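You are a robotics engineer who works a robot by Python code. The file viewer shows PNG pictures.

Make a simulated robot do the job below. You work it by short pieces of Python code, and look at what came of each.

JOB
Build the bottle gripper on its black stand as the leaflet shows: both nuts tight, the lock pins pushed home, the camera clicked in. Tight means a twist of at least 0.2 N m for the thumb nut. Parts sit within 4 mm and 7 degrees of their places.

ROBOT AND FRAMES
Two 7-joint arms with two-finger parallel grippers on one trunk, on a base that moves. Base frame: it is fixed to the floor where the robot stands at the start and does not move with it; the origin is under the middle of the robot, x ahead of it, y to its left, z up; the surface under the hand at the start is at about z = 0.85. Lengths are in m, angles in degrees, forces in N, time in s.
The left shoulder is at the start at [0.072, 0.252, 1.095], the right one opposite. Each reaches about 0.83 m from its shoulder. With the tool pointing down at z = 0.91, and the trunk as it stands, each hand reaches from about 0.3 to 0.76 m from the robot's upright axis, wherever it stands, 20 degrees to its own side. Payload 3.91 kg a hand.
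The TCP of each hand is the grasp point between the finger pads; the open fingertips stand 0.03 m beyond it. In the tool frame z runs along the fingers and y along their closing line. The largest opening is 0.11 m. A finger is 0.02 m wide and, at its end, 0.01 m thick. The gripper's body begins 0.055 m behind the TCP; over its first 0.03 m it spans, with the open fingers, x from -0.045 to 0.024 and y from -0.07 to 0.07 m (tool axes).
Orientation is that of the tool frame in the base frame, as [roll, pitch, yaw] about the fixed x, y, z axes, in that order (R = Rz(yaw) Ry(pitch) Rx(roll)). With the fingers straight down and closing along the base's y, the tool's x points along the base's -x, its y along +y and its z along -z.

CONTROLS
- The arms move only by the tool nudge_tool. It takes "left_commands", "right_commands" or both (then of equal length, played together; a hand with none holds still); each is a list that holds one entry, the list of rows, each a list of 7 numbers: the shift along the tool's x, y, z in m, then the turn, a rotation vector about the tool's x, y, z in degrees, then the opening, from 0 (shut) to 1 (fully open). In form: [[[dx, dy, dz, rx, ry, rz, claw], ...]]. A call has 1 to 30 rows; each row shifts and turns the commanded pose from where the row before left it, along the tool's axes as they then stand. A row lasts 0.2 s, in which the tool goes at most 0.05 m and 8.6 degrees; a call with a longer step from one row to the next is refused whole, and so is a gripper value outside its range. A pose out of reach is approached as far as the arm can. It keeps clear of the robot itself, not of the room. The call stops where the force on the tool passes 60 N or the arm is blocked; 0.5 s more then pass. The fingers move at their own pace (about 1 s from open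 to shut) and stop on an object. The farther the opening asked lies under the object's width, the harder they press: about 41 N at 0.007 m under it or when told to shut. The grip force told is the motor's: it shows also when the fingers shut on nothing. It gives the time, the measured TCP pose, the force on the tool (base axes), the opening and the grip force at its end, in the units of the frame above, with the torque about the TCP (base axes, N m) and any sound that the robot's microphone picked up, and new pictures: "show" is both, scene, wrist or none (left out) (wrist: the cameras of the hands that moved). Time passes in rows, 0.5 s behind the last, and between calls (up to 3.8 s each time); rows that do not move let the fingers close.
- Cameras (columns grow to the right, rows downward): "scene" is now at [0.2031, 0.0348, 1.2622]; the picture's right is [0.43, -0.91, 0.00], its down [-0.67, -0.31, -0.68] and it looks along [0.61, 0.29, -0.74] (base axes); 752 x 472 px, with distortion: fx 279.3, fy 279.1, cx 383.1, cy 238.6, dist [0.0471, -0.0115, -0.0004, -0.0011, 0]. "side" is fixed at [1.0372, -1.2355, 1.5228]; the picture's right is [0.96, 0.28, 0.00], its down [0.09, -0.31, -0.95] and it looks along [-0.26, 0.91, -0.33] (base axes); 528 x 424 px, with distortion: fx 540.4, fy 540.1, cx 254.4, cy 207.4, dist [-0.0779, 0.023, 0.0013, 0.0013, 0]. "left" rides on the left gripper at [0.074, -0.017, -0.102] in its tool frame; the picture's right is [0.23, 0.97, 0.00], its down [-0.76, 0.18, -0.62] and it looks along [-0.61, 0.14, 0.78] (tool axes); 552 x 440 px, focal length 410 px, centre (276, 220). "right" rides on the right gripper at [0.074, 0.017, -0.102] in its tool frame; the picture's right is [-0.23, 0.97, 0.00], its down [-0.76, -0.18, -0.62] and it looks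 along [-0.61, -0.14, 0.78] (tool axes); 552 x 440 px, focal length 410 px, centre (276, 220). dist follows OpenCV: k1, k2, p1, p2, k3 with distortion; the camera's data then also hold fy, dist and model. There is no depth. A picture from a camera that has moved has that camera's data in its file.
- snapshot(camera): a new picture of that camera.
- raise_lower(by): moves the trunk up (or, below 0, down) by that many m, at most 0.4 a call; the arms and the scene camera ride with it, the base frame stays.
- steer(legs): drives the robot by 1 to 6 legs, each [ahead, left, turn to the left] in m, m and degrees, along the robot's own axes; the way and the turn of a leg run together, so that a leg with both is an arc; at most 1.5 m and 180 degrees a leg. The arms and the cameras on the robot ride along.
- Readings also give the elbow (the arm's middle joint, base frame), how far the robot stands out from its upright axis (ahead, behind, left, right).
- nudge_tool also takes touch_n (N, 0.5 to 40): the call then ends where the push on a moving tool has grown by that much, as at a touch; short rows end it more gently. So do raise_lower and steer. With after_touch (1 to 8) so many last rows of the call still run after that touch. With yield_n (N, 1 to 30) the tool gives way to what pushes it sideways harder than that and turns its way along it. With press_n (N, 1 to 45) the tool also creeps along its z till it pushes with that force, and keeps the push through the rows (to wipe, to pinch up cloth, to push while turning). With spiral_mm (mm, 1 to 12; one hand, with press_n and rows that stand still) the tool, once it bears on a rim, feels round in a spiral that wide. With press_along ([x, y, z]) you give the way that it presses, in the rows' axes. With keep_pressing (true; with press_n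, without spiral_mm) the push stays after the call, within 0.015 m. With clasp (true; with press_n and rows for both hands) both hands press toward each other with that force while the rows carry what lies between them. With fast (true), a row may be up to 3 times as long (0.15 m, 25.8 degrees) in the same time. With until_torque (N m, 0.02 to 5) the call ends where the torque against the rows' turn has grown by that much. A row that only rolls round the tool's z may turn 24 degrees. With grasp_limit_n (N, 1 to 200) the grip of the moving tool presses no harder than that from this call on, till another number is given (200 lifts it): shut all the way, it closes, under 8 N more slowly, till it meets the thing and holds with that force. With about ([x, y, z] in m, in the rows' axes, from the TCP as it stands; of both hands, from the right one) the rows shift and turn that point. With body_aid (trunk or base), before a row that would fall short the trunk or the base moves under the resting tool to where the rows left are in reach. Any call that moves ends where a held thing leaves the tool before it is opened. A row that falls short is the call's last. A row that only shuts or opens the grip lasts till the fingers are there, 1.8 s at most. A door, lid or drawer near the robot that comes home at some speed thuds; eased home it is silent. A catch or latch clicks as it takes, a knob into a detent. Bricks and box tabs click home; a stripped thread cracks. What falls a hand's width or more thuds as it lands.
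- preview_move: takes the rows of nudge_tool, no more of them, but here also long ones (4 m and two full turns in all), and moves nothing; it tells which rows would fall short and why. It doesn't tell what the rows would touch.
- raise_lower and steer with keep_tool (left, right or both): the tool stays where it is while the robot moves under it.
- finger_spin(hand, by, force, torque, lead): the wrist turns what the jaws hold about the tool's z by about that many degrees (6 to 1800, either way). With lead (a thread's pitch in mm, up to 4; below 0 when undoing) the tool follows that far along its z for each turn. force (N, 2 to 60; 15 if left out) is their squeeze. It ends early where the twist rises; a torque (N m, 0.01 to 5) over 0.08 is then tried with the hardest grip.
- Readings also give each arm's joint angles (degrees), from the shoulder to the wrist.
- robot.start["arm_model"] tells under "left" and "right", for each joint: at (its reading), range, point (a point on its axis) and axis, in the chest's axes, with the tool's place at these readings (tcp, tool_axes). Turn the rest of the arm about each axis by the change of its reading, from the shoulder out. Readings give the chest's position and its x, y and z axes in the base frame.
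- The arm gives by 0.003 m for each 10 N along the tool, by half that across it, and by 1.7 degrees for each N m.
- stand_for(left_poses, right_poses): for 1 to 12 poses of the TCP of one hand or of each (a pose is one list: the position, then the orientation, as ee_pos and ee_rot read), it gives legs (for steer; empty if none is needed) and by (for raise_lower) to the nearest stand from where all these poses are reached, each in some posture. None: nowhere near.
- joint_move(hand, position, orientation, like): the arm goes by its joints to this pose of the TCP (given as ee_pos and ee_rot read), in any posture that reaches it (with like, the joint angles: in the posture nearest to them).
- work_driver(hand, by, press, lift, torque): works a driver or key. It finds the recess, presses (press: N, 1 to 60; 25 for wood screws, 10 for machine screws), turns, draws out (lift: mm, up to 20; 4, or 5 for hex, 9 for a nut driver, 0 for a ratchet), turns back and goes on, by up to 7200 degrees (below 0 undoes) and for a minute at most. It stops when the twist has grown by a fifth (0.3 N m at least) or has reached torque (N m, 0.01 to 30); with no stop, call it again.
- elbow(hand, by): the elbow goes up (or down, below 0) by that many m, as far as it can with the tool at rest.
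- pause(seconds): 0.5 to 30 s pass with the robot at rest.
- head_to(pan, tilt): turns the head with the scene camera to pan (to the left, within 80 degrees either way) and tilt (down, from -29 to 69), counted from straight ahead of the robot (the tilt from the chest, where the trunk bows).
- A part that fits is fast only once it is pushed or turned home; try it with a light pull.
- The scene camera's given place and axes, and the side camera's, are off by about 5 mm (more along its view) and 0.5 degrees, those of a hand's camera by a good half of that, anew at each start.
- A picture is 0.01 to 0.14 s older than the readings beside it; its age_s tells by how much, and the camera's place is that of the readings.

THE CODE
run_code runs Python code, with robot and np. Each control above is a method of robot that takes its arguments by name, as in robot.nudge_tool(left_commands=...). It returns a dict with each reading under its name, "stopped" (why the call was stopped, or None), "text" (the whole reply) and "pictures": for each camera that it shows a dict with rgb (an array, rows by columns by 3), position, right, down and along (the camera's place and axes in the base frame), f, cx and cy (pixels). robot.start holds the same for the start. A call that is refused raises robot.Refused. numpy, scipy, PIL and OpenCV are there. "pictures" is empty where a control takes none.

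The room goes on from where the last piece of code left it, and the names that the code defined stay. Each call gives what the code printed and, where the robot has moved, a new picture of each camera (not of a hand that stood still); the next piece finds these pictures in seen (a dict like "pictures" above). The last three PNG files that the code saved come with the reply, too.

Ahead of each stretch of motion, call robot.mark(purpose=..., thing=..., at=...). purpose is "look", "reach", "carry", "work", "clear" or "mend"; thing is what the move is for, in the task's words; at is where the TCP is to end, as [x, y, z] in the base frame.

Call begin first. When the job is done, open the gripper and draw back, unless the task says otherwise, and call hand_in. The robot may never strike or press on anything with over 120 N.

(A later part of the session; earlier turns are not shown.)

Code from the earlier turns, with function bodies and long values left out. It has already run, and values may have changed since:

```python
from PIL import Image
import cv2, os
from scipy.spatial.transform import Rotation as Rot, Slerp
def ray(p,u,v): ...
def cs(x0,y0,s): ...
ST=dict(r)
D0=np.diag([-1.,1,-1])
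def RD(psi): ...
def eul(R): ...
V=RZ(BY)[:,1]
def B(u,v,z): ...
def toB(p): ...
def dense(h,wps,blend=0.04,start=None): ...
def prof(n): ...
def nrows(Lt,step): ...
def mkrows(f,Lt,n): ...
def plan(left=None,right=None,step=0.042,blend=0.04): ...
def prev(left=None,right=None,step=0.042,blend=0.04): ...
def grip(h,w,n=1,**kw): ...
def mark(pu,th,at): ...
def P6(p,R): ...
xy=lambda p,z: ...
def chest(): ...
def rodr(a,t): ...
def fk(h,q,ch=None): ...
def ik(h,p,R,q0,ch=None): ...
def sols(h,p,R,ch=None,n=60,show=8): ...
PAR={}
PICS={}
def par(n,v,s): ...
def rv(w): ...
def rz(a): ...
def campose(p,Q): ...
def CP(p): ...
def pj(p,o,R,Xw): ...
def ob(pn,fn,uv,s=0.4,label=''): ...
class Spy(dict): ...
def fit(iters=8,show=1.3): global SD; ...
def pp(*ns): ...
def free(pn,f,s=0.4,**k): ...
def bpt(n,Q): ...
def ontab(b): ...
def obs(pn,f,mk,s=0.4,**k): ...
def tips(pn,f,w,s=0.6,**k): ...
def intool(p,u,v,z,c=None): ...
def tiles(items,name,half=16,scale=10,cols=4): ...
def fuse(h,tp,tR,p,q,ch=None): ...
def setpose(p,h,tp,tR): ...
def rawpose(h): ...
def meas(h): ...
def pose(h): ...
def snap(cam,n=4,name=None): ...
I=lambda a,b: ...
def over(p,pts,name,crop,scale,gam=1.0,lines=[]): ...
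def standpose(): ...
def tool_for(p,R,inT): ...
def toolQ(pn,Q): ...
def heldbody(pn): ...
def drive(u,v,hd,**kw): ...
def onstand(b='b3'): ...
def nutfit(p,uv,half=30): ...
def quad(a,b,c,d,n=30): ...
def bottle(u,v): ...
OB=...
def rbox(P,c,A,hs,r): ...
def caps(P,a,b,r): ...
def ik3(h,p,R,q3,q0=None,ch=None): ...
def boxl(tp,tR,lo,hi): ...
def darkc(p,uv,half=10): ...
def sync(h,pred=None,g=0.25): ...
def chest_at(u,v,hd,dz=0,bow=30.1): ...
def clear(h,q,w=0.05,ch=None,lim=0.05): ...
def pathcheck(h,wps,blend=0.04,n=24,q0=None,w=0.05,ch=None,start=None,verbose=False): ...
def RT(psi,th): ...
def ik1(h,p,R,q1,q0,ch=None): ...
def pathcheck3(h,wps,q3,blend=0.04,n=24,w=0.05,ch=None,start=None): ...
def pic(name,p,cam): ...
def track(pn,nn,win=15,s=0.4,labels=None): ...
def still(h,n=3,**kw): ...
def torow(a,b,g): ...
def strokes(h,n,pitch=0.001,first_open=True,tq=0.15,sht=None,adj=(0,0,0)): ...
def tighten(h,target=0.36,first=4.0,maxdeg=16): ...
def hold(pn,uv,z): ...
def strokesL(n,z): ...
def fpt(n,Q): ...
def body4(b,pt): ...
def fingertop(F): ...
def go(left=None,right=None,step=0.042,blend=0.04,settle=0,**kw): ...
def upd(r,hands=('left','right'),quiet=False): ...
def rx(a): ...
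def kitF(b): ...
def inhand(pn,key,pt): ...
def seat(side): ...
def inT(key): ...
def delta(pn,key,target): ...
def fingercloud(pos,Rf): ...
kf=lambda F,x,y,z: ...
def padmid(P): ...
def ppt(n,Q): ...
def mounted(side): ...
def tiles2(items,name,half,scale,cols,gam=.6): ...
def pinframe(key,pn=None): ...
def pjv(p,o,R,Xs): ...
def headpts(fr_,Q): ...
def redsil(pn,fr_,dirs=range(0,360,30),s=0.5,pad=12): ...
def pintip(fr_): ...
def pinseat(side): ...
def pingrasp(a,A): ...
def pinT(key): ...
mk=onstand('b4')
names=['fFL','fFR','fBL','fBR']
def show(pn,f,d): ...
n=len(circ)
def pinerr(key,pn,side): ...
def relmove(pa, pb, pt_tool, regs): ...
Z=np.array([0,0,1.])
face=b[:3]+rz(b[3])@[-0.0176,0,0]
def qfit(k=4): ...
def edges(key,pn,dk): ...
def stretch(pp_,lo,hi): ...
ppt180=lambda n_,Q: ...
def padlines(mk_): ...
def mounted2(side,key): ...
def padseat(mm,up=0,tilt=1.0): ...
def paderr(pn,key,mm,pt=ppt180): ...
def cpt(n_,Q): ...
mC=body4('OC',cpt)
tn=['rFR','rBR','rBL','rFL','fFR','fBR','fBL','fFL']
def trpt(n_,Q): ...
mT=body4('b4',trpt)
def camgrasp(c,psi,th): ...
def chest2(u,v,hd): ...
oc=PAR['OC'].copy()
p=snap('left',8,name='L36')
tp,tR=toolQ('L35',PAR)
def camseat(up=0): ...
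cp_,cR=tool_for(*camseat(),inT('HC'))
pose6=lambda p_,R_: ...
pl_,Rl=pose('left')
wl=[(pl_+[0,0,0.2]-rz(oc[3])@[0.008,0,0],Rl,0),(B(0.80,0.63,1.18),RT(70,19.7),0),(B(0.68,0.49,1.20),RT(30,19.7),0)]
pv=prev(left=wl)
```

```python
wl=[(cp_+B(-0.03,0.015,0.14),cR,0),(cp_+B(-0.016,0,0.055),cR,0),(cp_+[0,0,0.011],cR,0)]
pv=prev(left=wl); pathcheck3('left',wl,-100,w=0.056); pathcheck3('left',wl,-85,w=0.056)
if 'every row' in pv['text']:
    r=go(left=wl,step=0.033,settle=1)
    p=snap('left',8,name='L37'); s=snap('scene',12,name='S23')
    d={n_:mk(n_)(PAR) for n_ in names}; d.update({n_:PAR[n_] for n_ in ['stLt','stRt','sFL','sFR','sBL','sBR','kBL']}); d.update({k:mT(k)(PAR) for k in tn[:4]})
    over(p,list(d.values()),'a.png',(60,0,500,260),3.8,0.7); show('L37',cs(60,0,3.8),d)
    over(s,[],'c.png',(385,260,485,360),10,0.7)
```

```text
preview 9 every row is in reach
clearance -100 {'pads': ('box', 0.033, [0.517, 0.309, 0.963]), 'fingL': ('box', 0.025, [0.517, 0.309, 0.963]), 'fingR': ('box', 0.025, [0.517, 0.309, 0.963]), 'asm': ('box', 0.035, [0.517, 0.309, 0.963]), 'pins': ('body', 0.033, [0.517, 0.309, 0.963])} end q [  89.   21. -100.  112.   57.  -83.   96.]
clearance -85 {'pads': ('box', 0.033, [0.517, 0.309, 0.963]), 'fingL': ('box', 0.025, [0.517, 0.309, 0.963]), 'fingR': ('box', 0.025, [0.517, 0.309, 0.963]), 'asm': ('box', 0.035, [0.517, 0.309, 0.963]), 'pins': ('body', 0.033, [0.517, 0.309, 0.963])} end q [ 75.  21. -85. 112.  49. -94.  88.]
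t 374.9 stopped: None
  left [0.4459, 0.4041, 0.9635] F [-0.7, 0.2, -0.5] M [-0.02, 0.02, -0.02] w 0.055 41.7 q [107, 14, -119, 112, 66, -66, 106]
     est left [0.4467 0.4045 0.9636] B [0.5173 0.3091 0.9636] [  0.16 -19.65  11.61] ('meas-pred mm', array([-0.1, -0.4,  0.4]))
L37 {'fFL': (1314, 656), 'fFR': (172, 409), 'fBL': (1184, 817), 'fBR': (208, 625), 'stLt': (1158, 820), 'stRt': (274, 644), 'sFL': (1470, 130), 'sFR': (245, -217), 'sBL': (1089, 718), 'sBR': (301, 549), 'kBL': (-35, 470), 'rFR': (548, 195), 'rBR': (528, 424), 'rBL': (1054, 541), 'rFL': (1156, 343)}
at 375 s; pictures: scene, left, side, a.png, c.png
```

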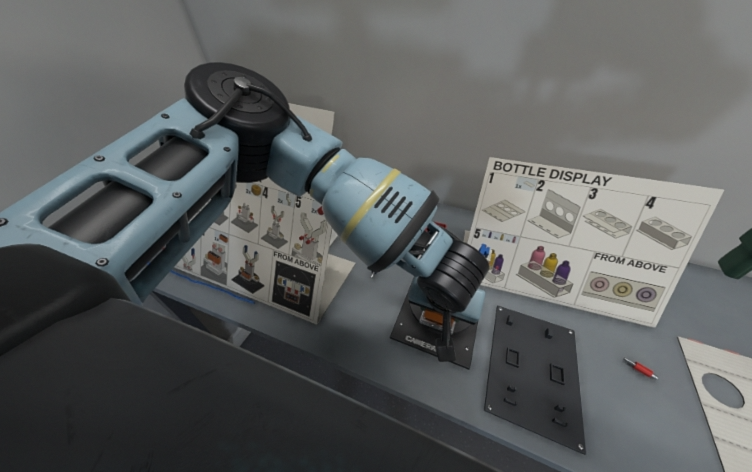

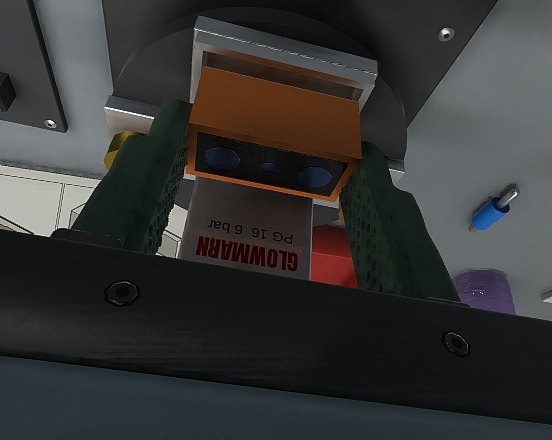

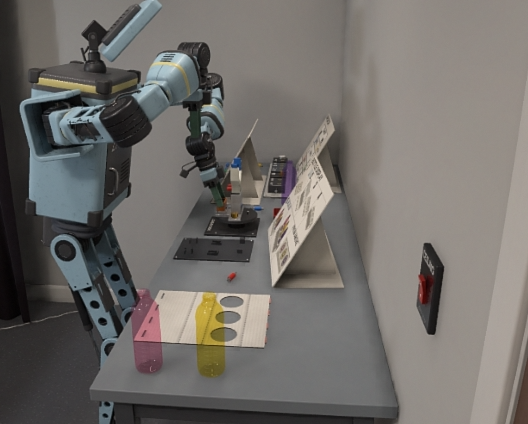

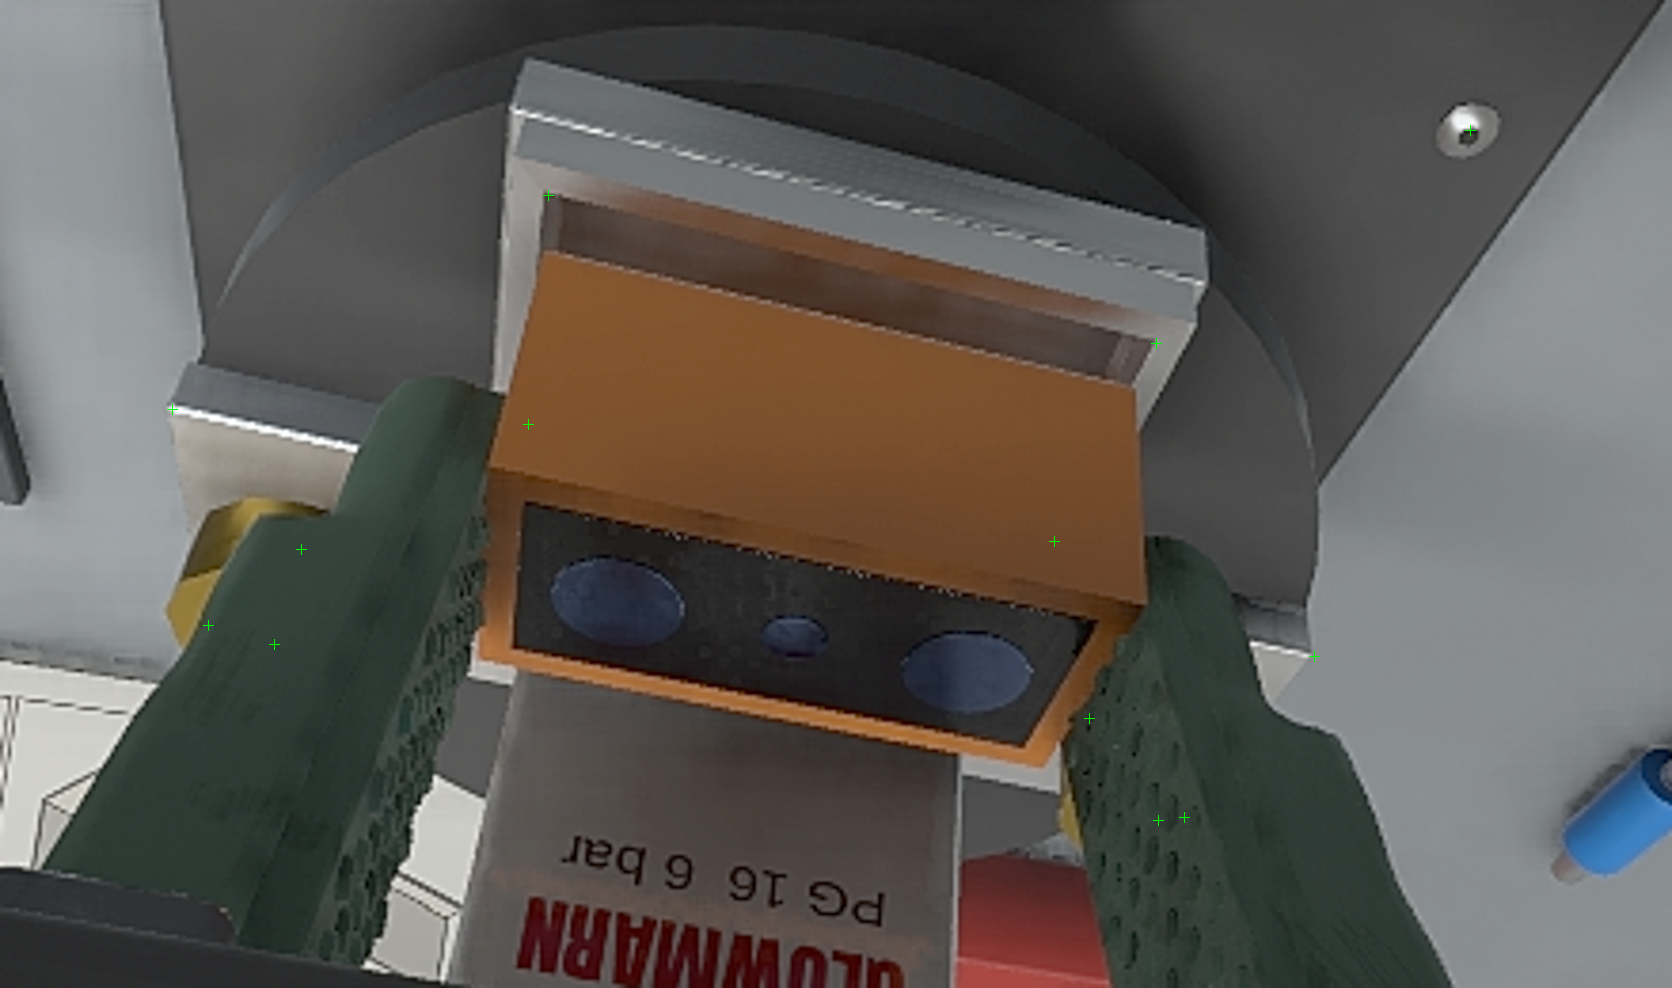

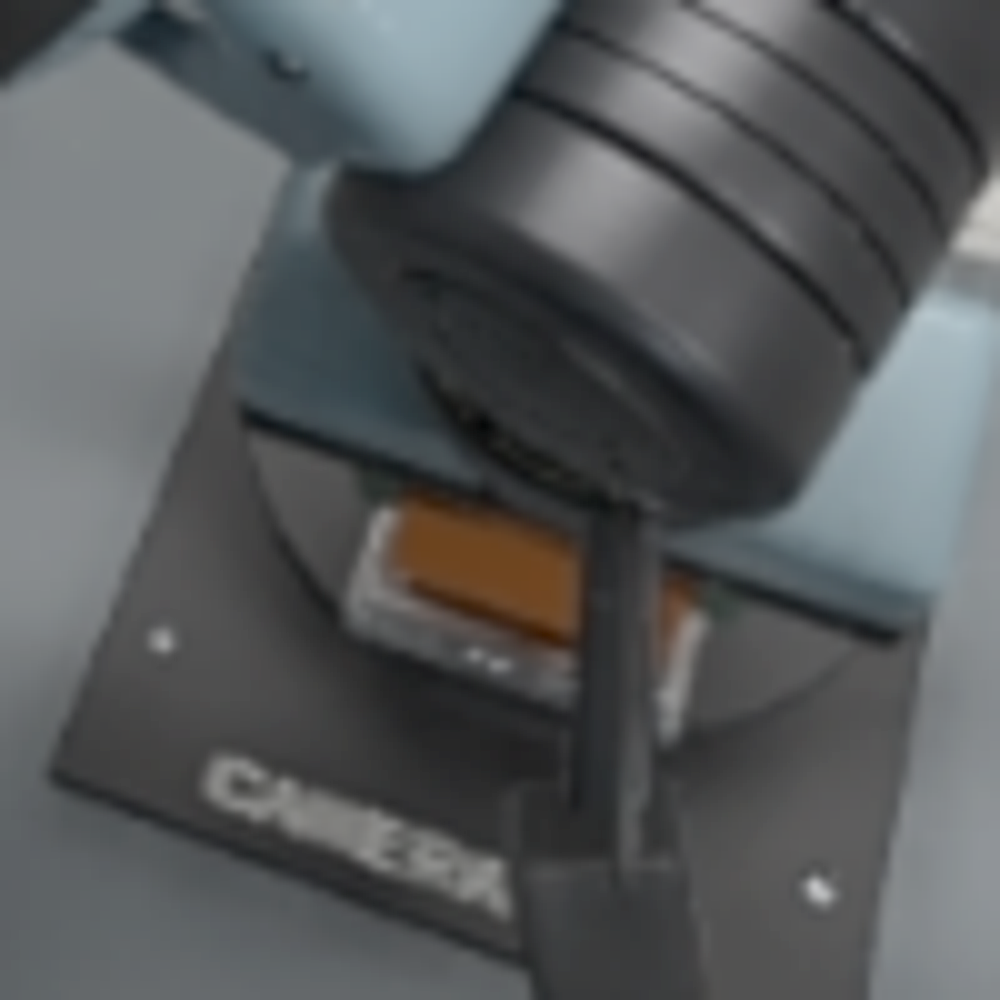

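```python
f=cs(60,0,3.8); obs('L37',f,mT,0.5,rFR=(547,192),rFL=(1156,341)); obs('L37',f,mk,0.6,fFL=(1313,656),fFR=(171,408)); free('L37',f,0.6,sFL=(1468,133))
obs('L37',f,inhand('L37','HC',cpt),0.5,bFR=(544,250),bFL=(1136,389),tFL=(1147,605),tBL=(1045,769),tBR=(478,658))
qfit(); pp('TM','HC'); dl,dRl=delta('L37','HC',camseat())
cb=np.mean([inhand('L37','HC',cpt)(k)(PAR) for k in('bFL','bFR','bBL','bBR')],0); e=camseat()[0]-cb; print(toB(e)*1000)
if abs(e[:2]).max()<0.002:
    pl_,Rl=pose('left'); m0=meas('left')[0]; c1=pl_+e*[1,1,0]-[0,0,0.003]; c2=pl_+e-[0,0,0.002]
    mark('work','camera',c2)
    r=go(left=[(c1,Rl,0),(c2,Rl,0)],step=0.0022,blend=0.001,touch_n=8,settle=2)
    print((toB(meas('left')[0]-m0)*1000).round(1))
    p=snap('left',8,name='L38'); over(p,[],'a.png',(150,10,410,220),5,0.7)
```

```text
rms 0.72  ), ('L10', 'bBL', [0.8, 1.0])]

  TM [-0.0499  0.0144  0.0295  0.0139  0.0084] +- [0.0002 0.0001 0.0001 0.0005 0.0006]
  HC [ 0.0072 -0.      0.0433  0.0031  0.3439 -0.002 ] +- [0.0002 0.0001 0.0005 0.0027 0.0052 0.0022]
delta mm [  0.1   0.3 -11.7] rot [ 0.2  -0.17 -0.24]
[  0.321    0.3288 -11.6258]
t 377.1 stopped: stopped in row 9 (left hand): the force on the tool changed by as much as was asked; the commanded pose now lies on the row's line, as far along as the tool got
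   heard : snap
  left [0.4466, 0.405, 0.9539] F [1.0, 0.4, 0.7] M [0.05, -0.01, 0.01] w 0.055 40.9 q [106, 14, -120, 111, 65, -66, 106]
     est left [0.4467 0.405  0.9536] B [0.5174 0.3096 0.9536] [  0.38 -19.88  11.74] 
[  0.2   0.7 -10.3]
at 377 s; pictures: scene, left, side, a.png
```

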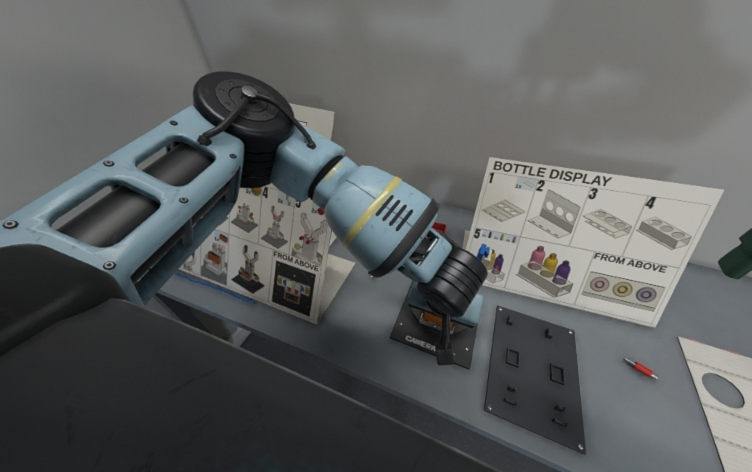

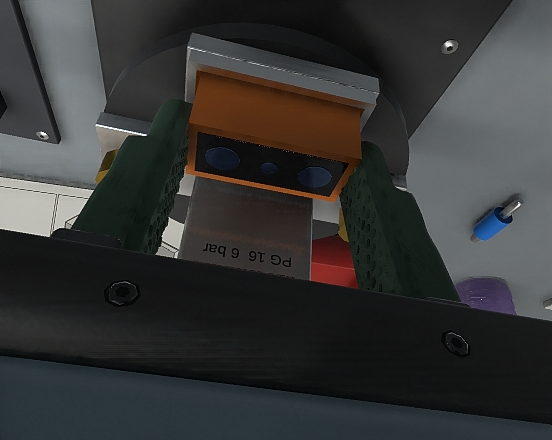

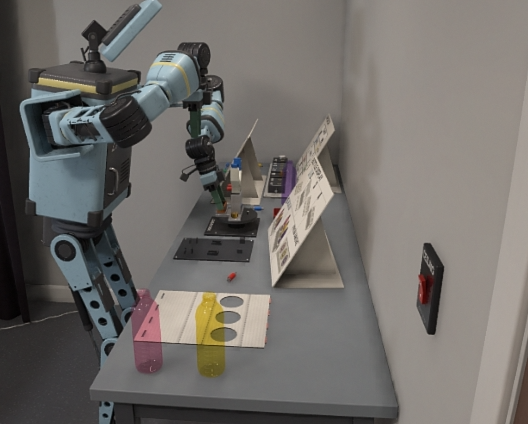

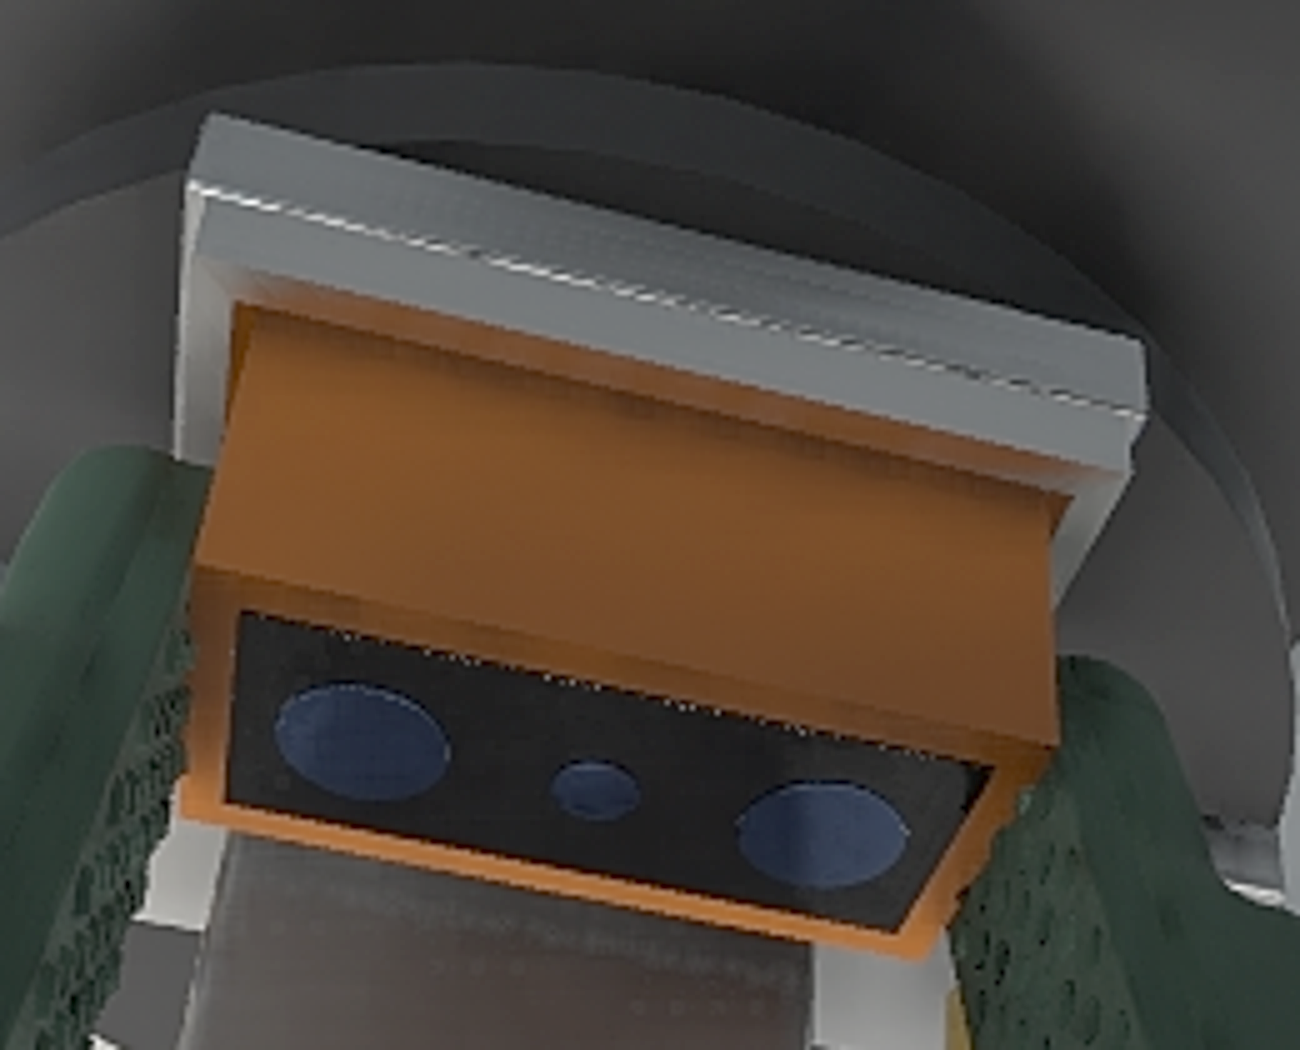

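```python
f=cs(150,10,5); obs('L38',f,mT,0.5,rFR=(234,301),rFL=(1076,497)); track('L37','L38',labels=['fFL','fFR','sFL']); qfit(); delta('L38','HC',camseat())
pl_,Rl=pose('left')
r=go(left=[(pl_+[0,0,0.0016],Rl,0)],step=0.001,settle=4)
p=snap('left',8,name='L39'); b=PAR['b4']; Ab=rz(b[3])
regs3=[((180,25,385,66),(b[:3]+Ab@[-0.068,0,0],Ab[:,0])),((360,66,390,112),(b[:3]+Ab@[-0.068,0,0],Ab[:,0])),((88,105,118,132),(b[:3]+[0,0,.005],Z)),((438,35,462,58),(PAR['sFL'],Z)),((30,125,65,150),(PAR['kBL'],Z)),((465,190,530,248),(np.array([0,0,0.857]),Z)),((198,238,298,274),(face,Ab[:,0]))]
relmove('L38','L39',PAR['HC'][:3],regs3); tiles2([(PICS['L38'],275,130),(p,275,130)],'a.png',110,3,2)
```

```text
rms 0.74  ('L10', 'bBL', [0.8, 1.0]), ('L38', 'fFL', [1.5, 1.9])]

delta mm [ 0.3  0.1 -1.1] rot [-0.2   0.15 -0.25]
t 378.4 stopped: None
   left_mean force : [-0.45, -0.4, -3.5]
  left [0.4466, 0.405, 0.9539] F [-1.3, -0.5, -4.1] M [0.0, -0.01, -0.02] w 0.055 41.5 q [106, 14, -120, 111, 65, -66, 106]
     est left [0.4467 0.405  0.9547] B [0.5174 0.3096 0.9547] [  0.38 -19.86  11.74] ('meas-pred mm', array([-0.1, -0. , -1.8]))
L38 L39 mm [ 0.    0.01 -0.01] deg [ 0.    0.04 -0.01] med res 0.03 57
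at 378 s; pictures: scene, side, a.png
```

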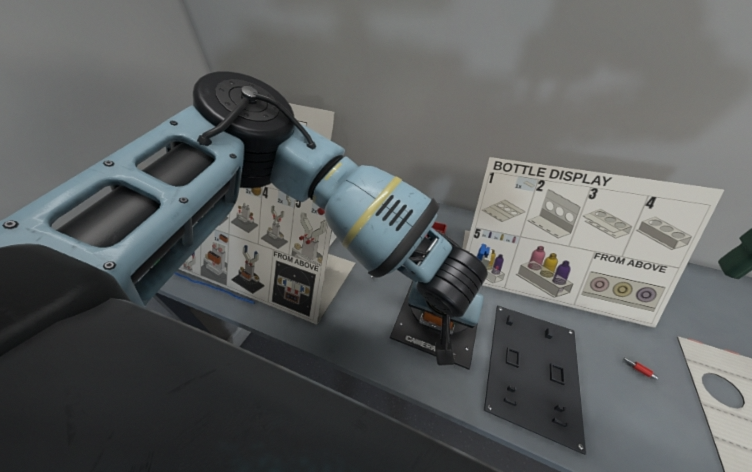

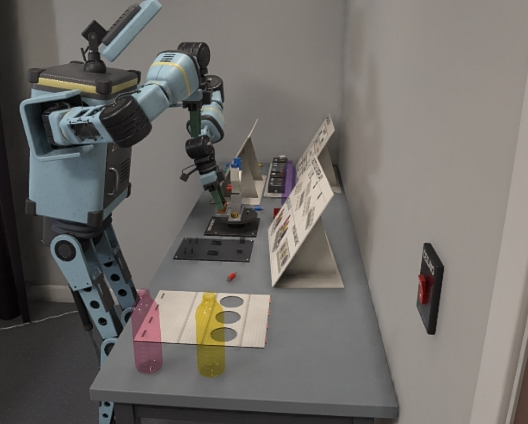

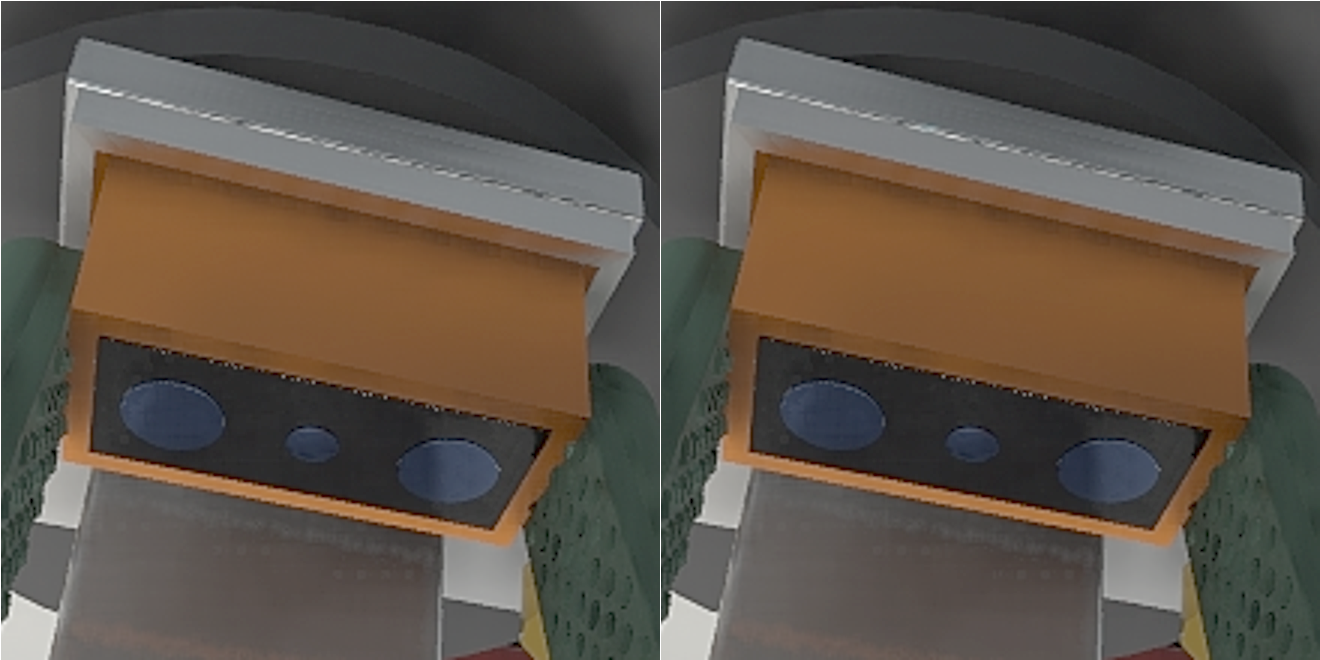

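```python
pl_,Rl=pose('left'); end=B(0.44,0.42,1.13)
mark('clear','camera',end)
grip('left',0.072)
wl=[(pl_-Rl[:,2]*0.05,Rl,0.074),(end,RT(0,5),0.074)]
pv=prev(left=wl); pathcheck3('left',wl,-110,w=0.074)
if ST['left_grip_width']>0.066 and 'every row' in pv['text']:
    r=go(left=wl,step=0.038,blend=0.025)
    p=snap('left',8,name='L40'); s=snap('scene',12,name='S24')
    d={n_:mk(n_)(PAR) for n_ in names}; d.update({n_:PAR[n_] for n_ in ['stLt','stRt','sFL','sFR','sBL','sBR']})
    L_=[]
    for sd_ in 'LR':
        sa,sA=pinseat(sd_); hp=headpts(lambda Q:(sa,sA),{'KM':[0.007,0.016,0.018]}); L_+=[hp[:n],hp[n:]]
    over(p,list(d.values()),'a.png',(0,0,360,300),4,0.8,lines=L_); over(s,[],'b.png',(380,215,520,380),7,0.8); over(s,[],'c.png',(160,140,345,330),6,0.8)
```

```text
t 379.0 stopped: None
   left_mean force : [-0.27, 0.18, -1.31]
  left [0.4471, 0.4048, 0.954] F [0.5, 0.4, -0.3] M [0.01, 0.01, 0.03] w 0.0718 0.2 q [106, 14, -120, 111, 65, -66, 106]
preview 8 every row is in reach
clearance -110 {'asm': ('box', 0.028, [0.517, 0.31, 0.955]), 'fingL': ('box', 0.024, [0.517, 0.31, 0.955]), 'fingR': ('box', 0.024, [0.517, 0.31, 0.955]), 'pads': ('box', 0.036, [0.517, 0.31, 0.955]), 'pins': ('box', 0.026, [0.517, 0.31, 0.955])} end q [ 130.   41. -110.  130.  104.  -75.   74.]
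t 381.4 stopped: None
  left [0.3504, 0.4978, 1.1309] F [-0.6, 0.5, -0.6] M [0.0, -0.02, -0.01] w 0.0751 0.0 q [127, 42, -107, 130, 102, -76, 73]
     est left [0.3495 0.4981 1.1301] B [0.4403 0.42   1.1301] [-0.1  -5.03 -0.07] ('meas-pred mm', array([1.4, 0.2, 0.4]))
at 381 s; pictures: scene, left, side, a.png, b.png, c.png
```

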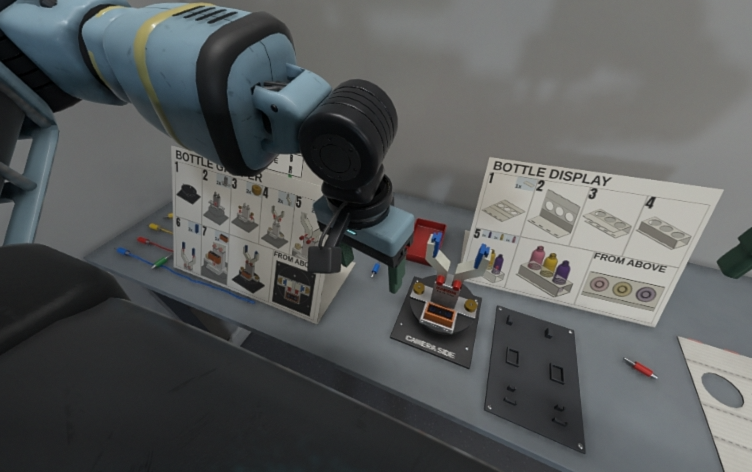

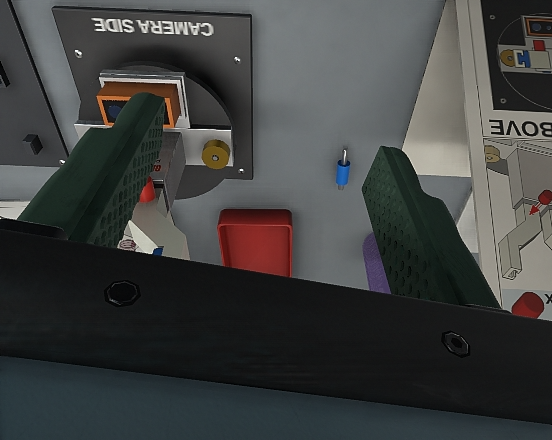

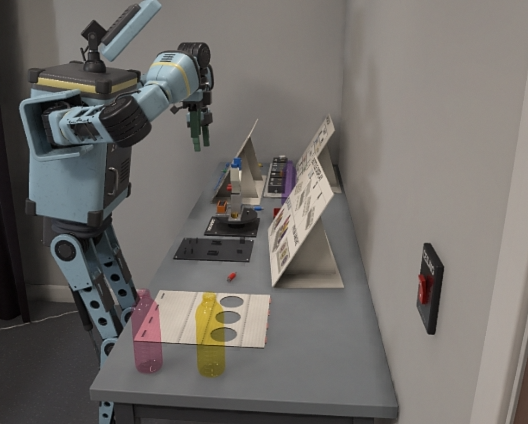

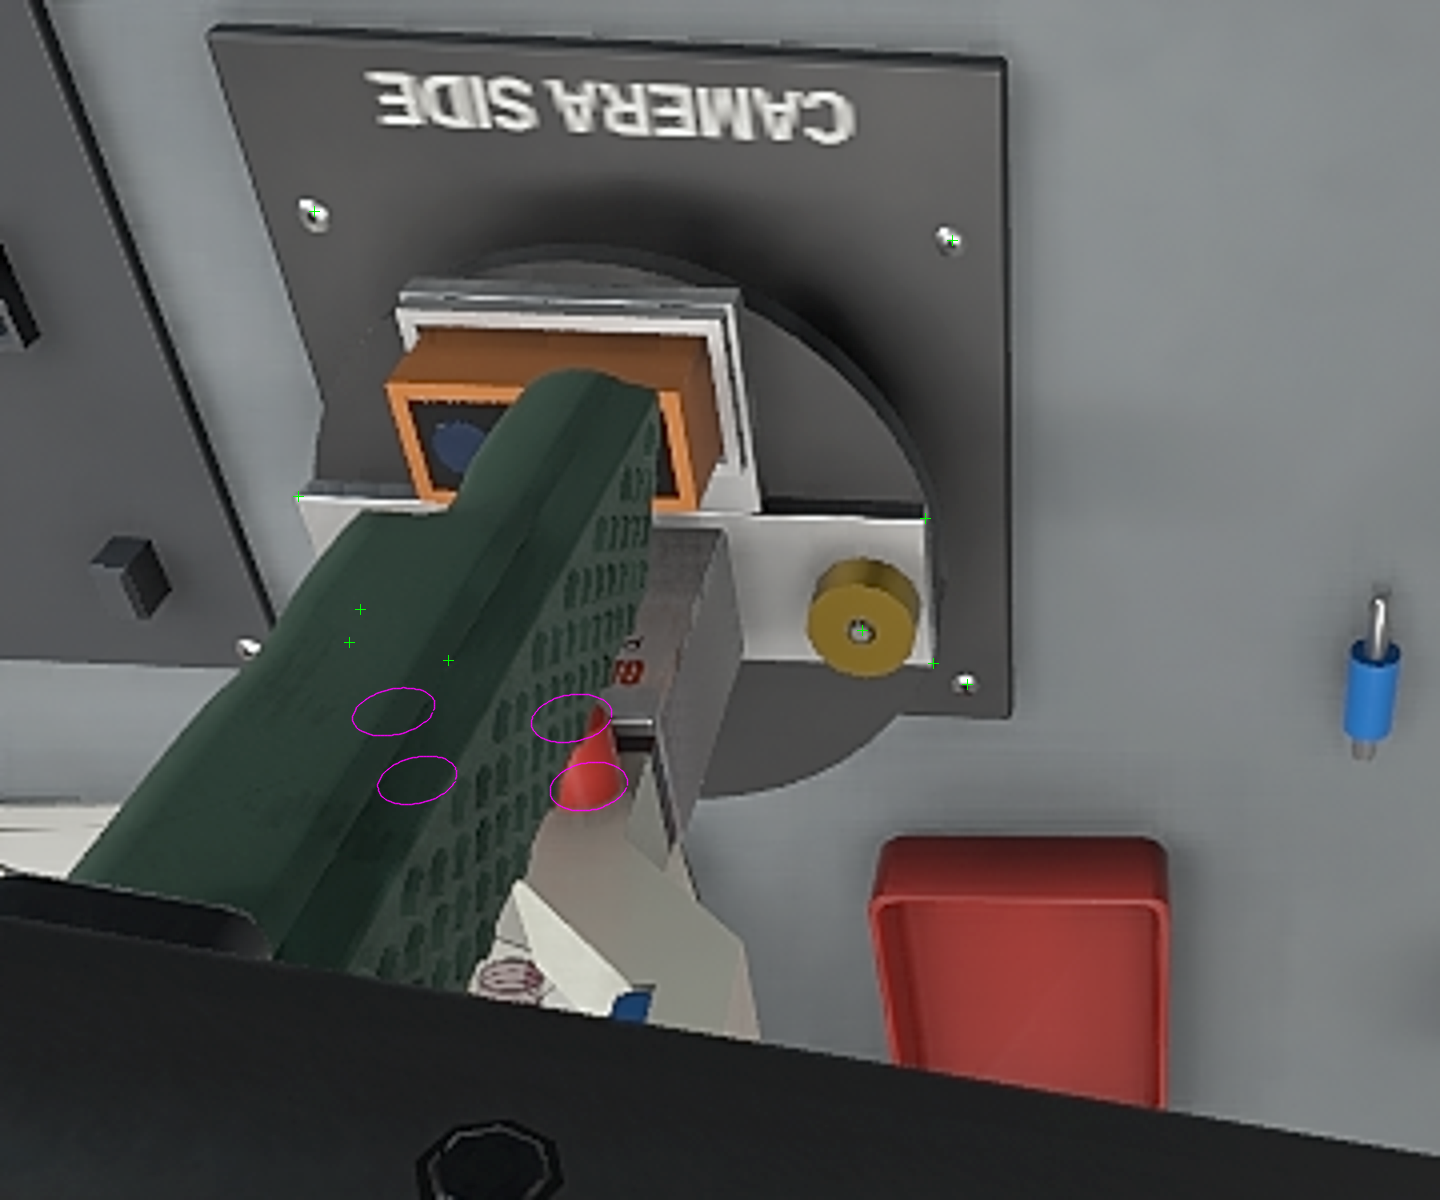

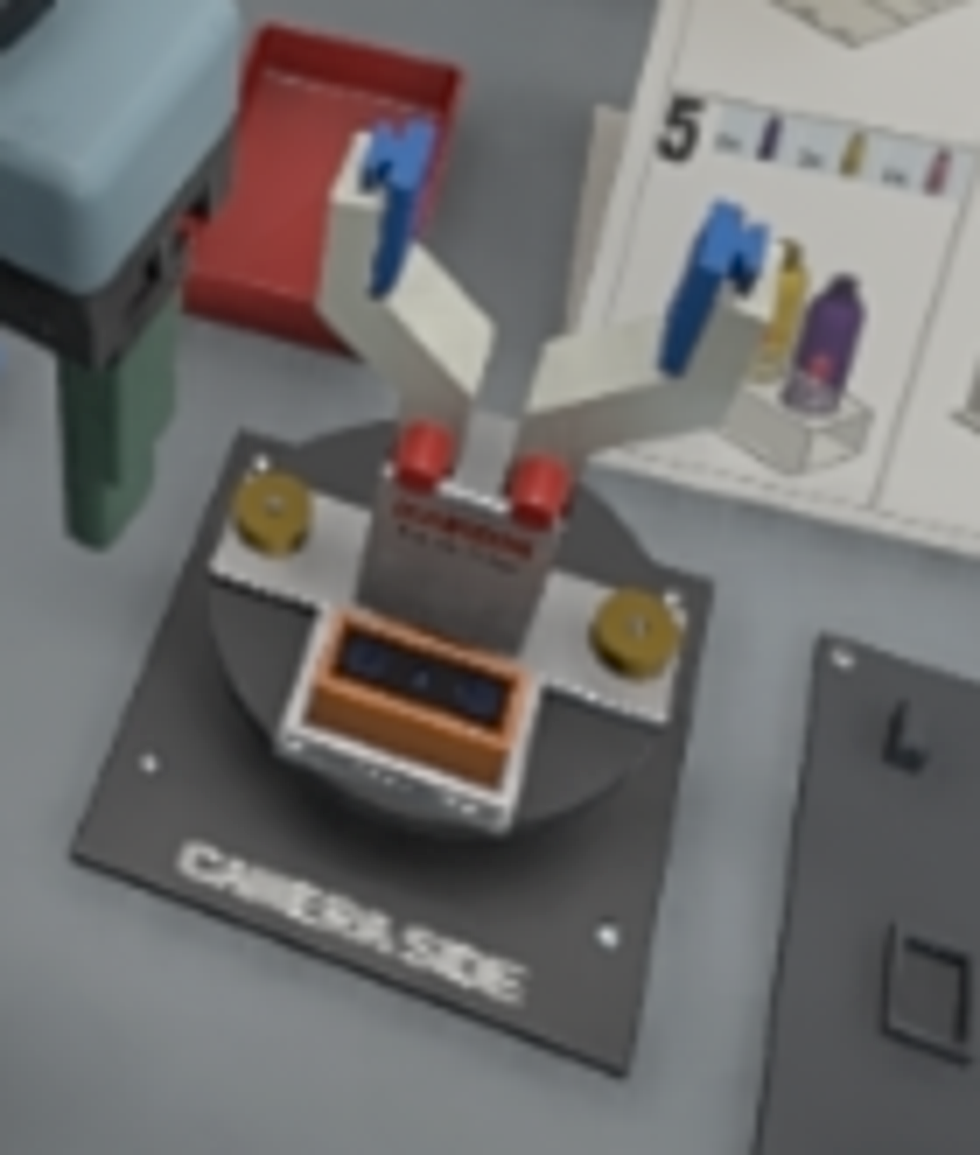

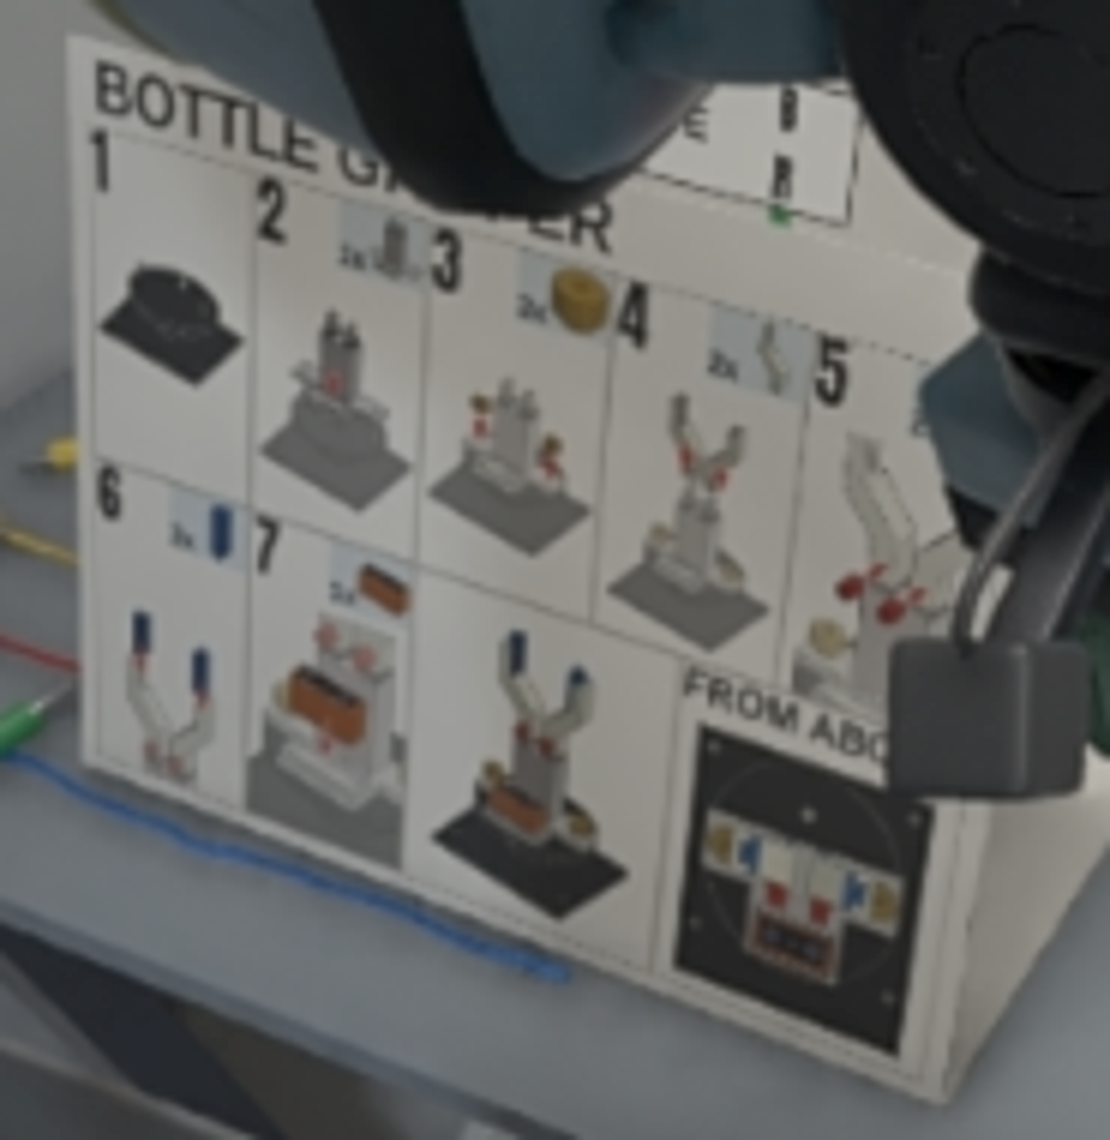

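```python
f=cs(380,215,7); free('S24',f,0.3,stLt=(275,503),stRt=(639,628),sFL=(149,763),sFR=(607,937),sBL=(262,463),sBR=(673,598),kBL=(843,657)); qfit(3)
over(PICS['S24'],[],'a.png',(425,265,475,305),20,0.8,lines=L_)
# rectified top view of the leaflet from the best picture
G=np.array(OB['grip_leaf'])[:,:3]; g0=G.mean(0); nn=np.linalg.svd(G-g0,full_matrices=False)[2][2]
o,d_=ray(CP(PICS['S24']),160+795/6,140+895/6); ctr=o+d_*((g0-o)@nn)/(d_@nn); ex=np.cross(nn,[0,0,1]); ex/=np.linalg.norm(ex); ex*=-np.sign(ex@V); ey=np.cross(nn,ex); ey*=-np.sign(ey[2])
c_=[]
for pn,p_ in PICS.items():
    if p_.get('cam') not in('left','right','scene'): continue
    o,R=campose(p_,PAR); uv=pj(p_,o,R,ctr)
    if (R.T@(ctr-o))[2]>0 and 25<uv[0]<p_['rgb'].shape[1]-25 and 20<uv[1]<(270 if p_['cam']!='scene' else 450):
        J=np.array([pj(p_,o,R,ctr+ex*.001)-uv,pj(p_,o,R,ctr+ey*.001)-uv]); c_.append((abs(np.linalg.det(J)),pn))
c_=sorted(c_,reverse=True)[:2]; print(c_); T=[]
for _,pn in c_:
    p_=PICS[pn]; src=np.float32([pj(p_,*campose(p_,PAR),ctr+ex*a_+ey*b_)-.5 for a_,b_ in((-.045,-.045),(.045,-.045),(.045,.045),(-.045,.045))])
    T.append(cv2.warpPerspective(p_['rgb'],cv2.getPerspectiveTransform(src,np.float32([[0,0],[800,0],[800,800],[0,800]])),(800,800),flags=cv2.INTER_CUBIC))
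Image.fromarray((255*(np.hstack(T)/255.)**.7).astype(np.uint8)).save('b.png')
sd=snap('side',8); Image.fromarray(np.hstack([PICS['S0']['rgb'][100:424,80:400],sd['rgb'][100:424,80:400]])).resize((1760,891),Image.LANCZOS).save('c.png')
```

```text
rms 0.74  ), ('L10', 'bBL', [0.8, 1.0]), ('L38', 'fFL', [1.6, 2.0])]

[(np.float64(0.27015895486903874), 'SC12'), (np.float64(0.26975010190461085), 'SC13')]
at 381 s; pictures: a.png, b.png, c.png
```

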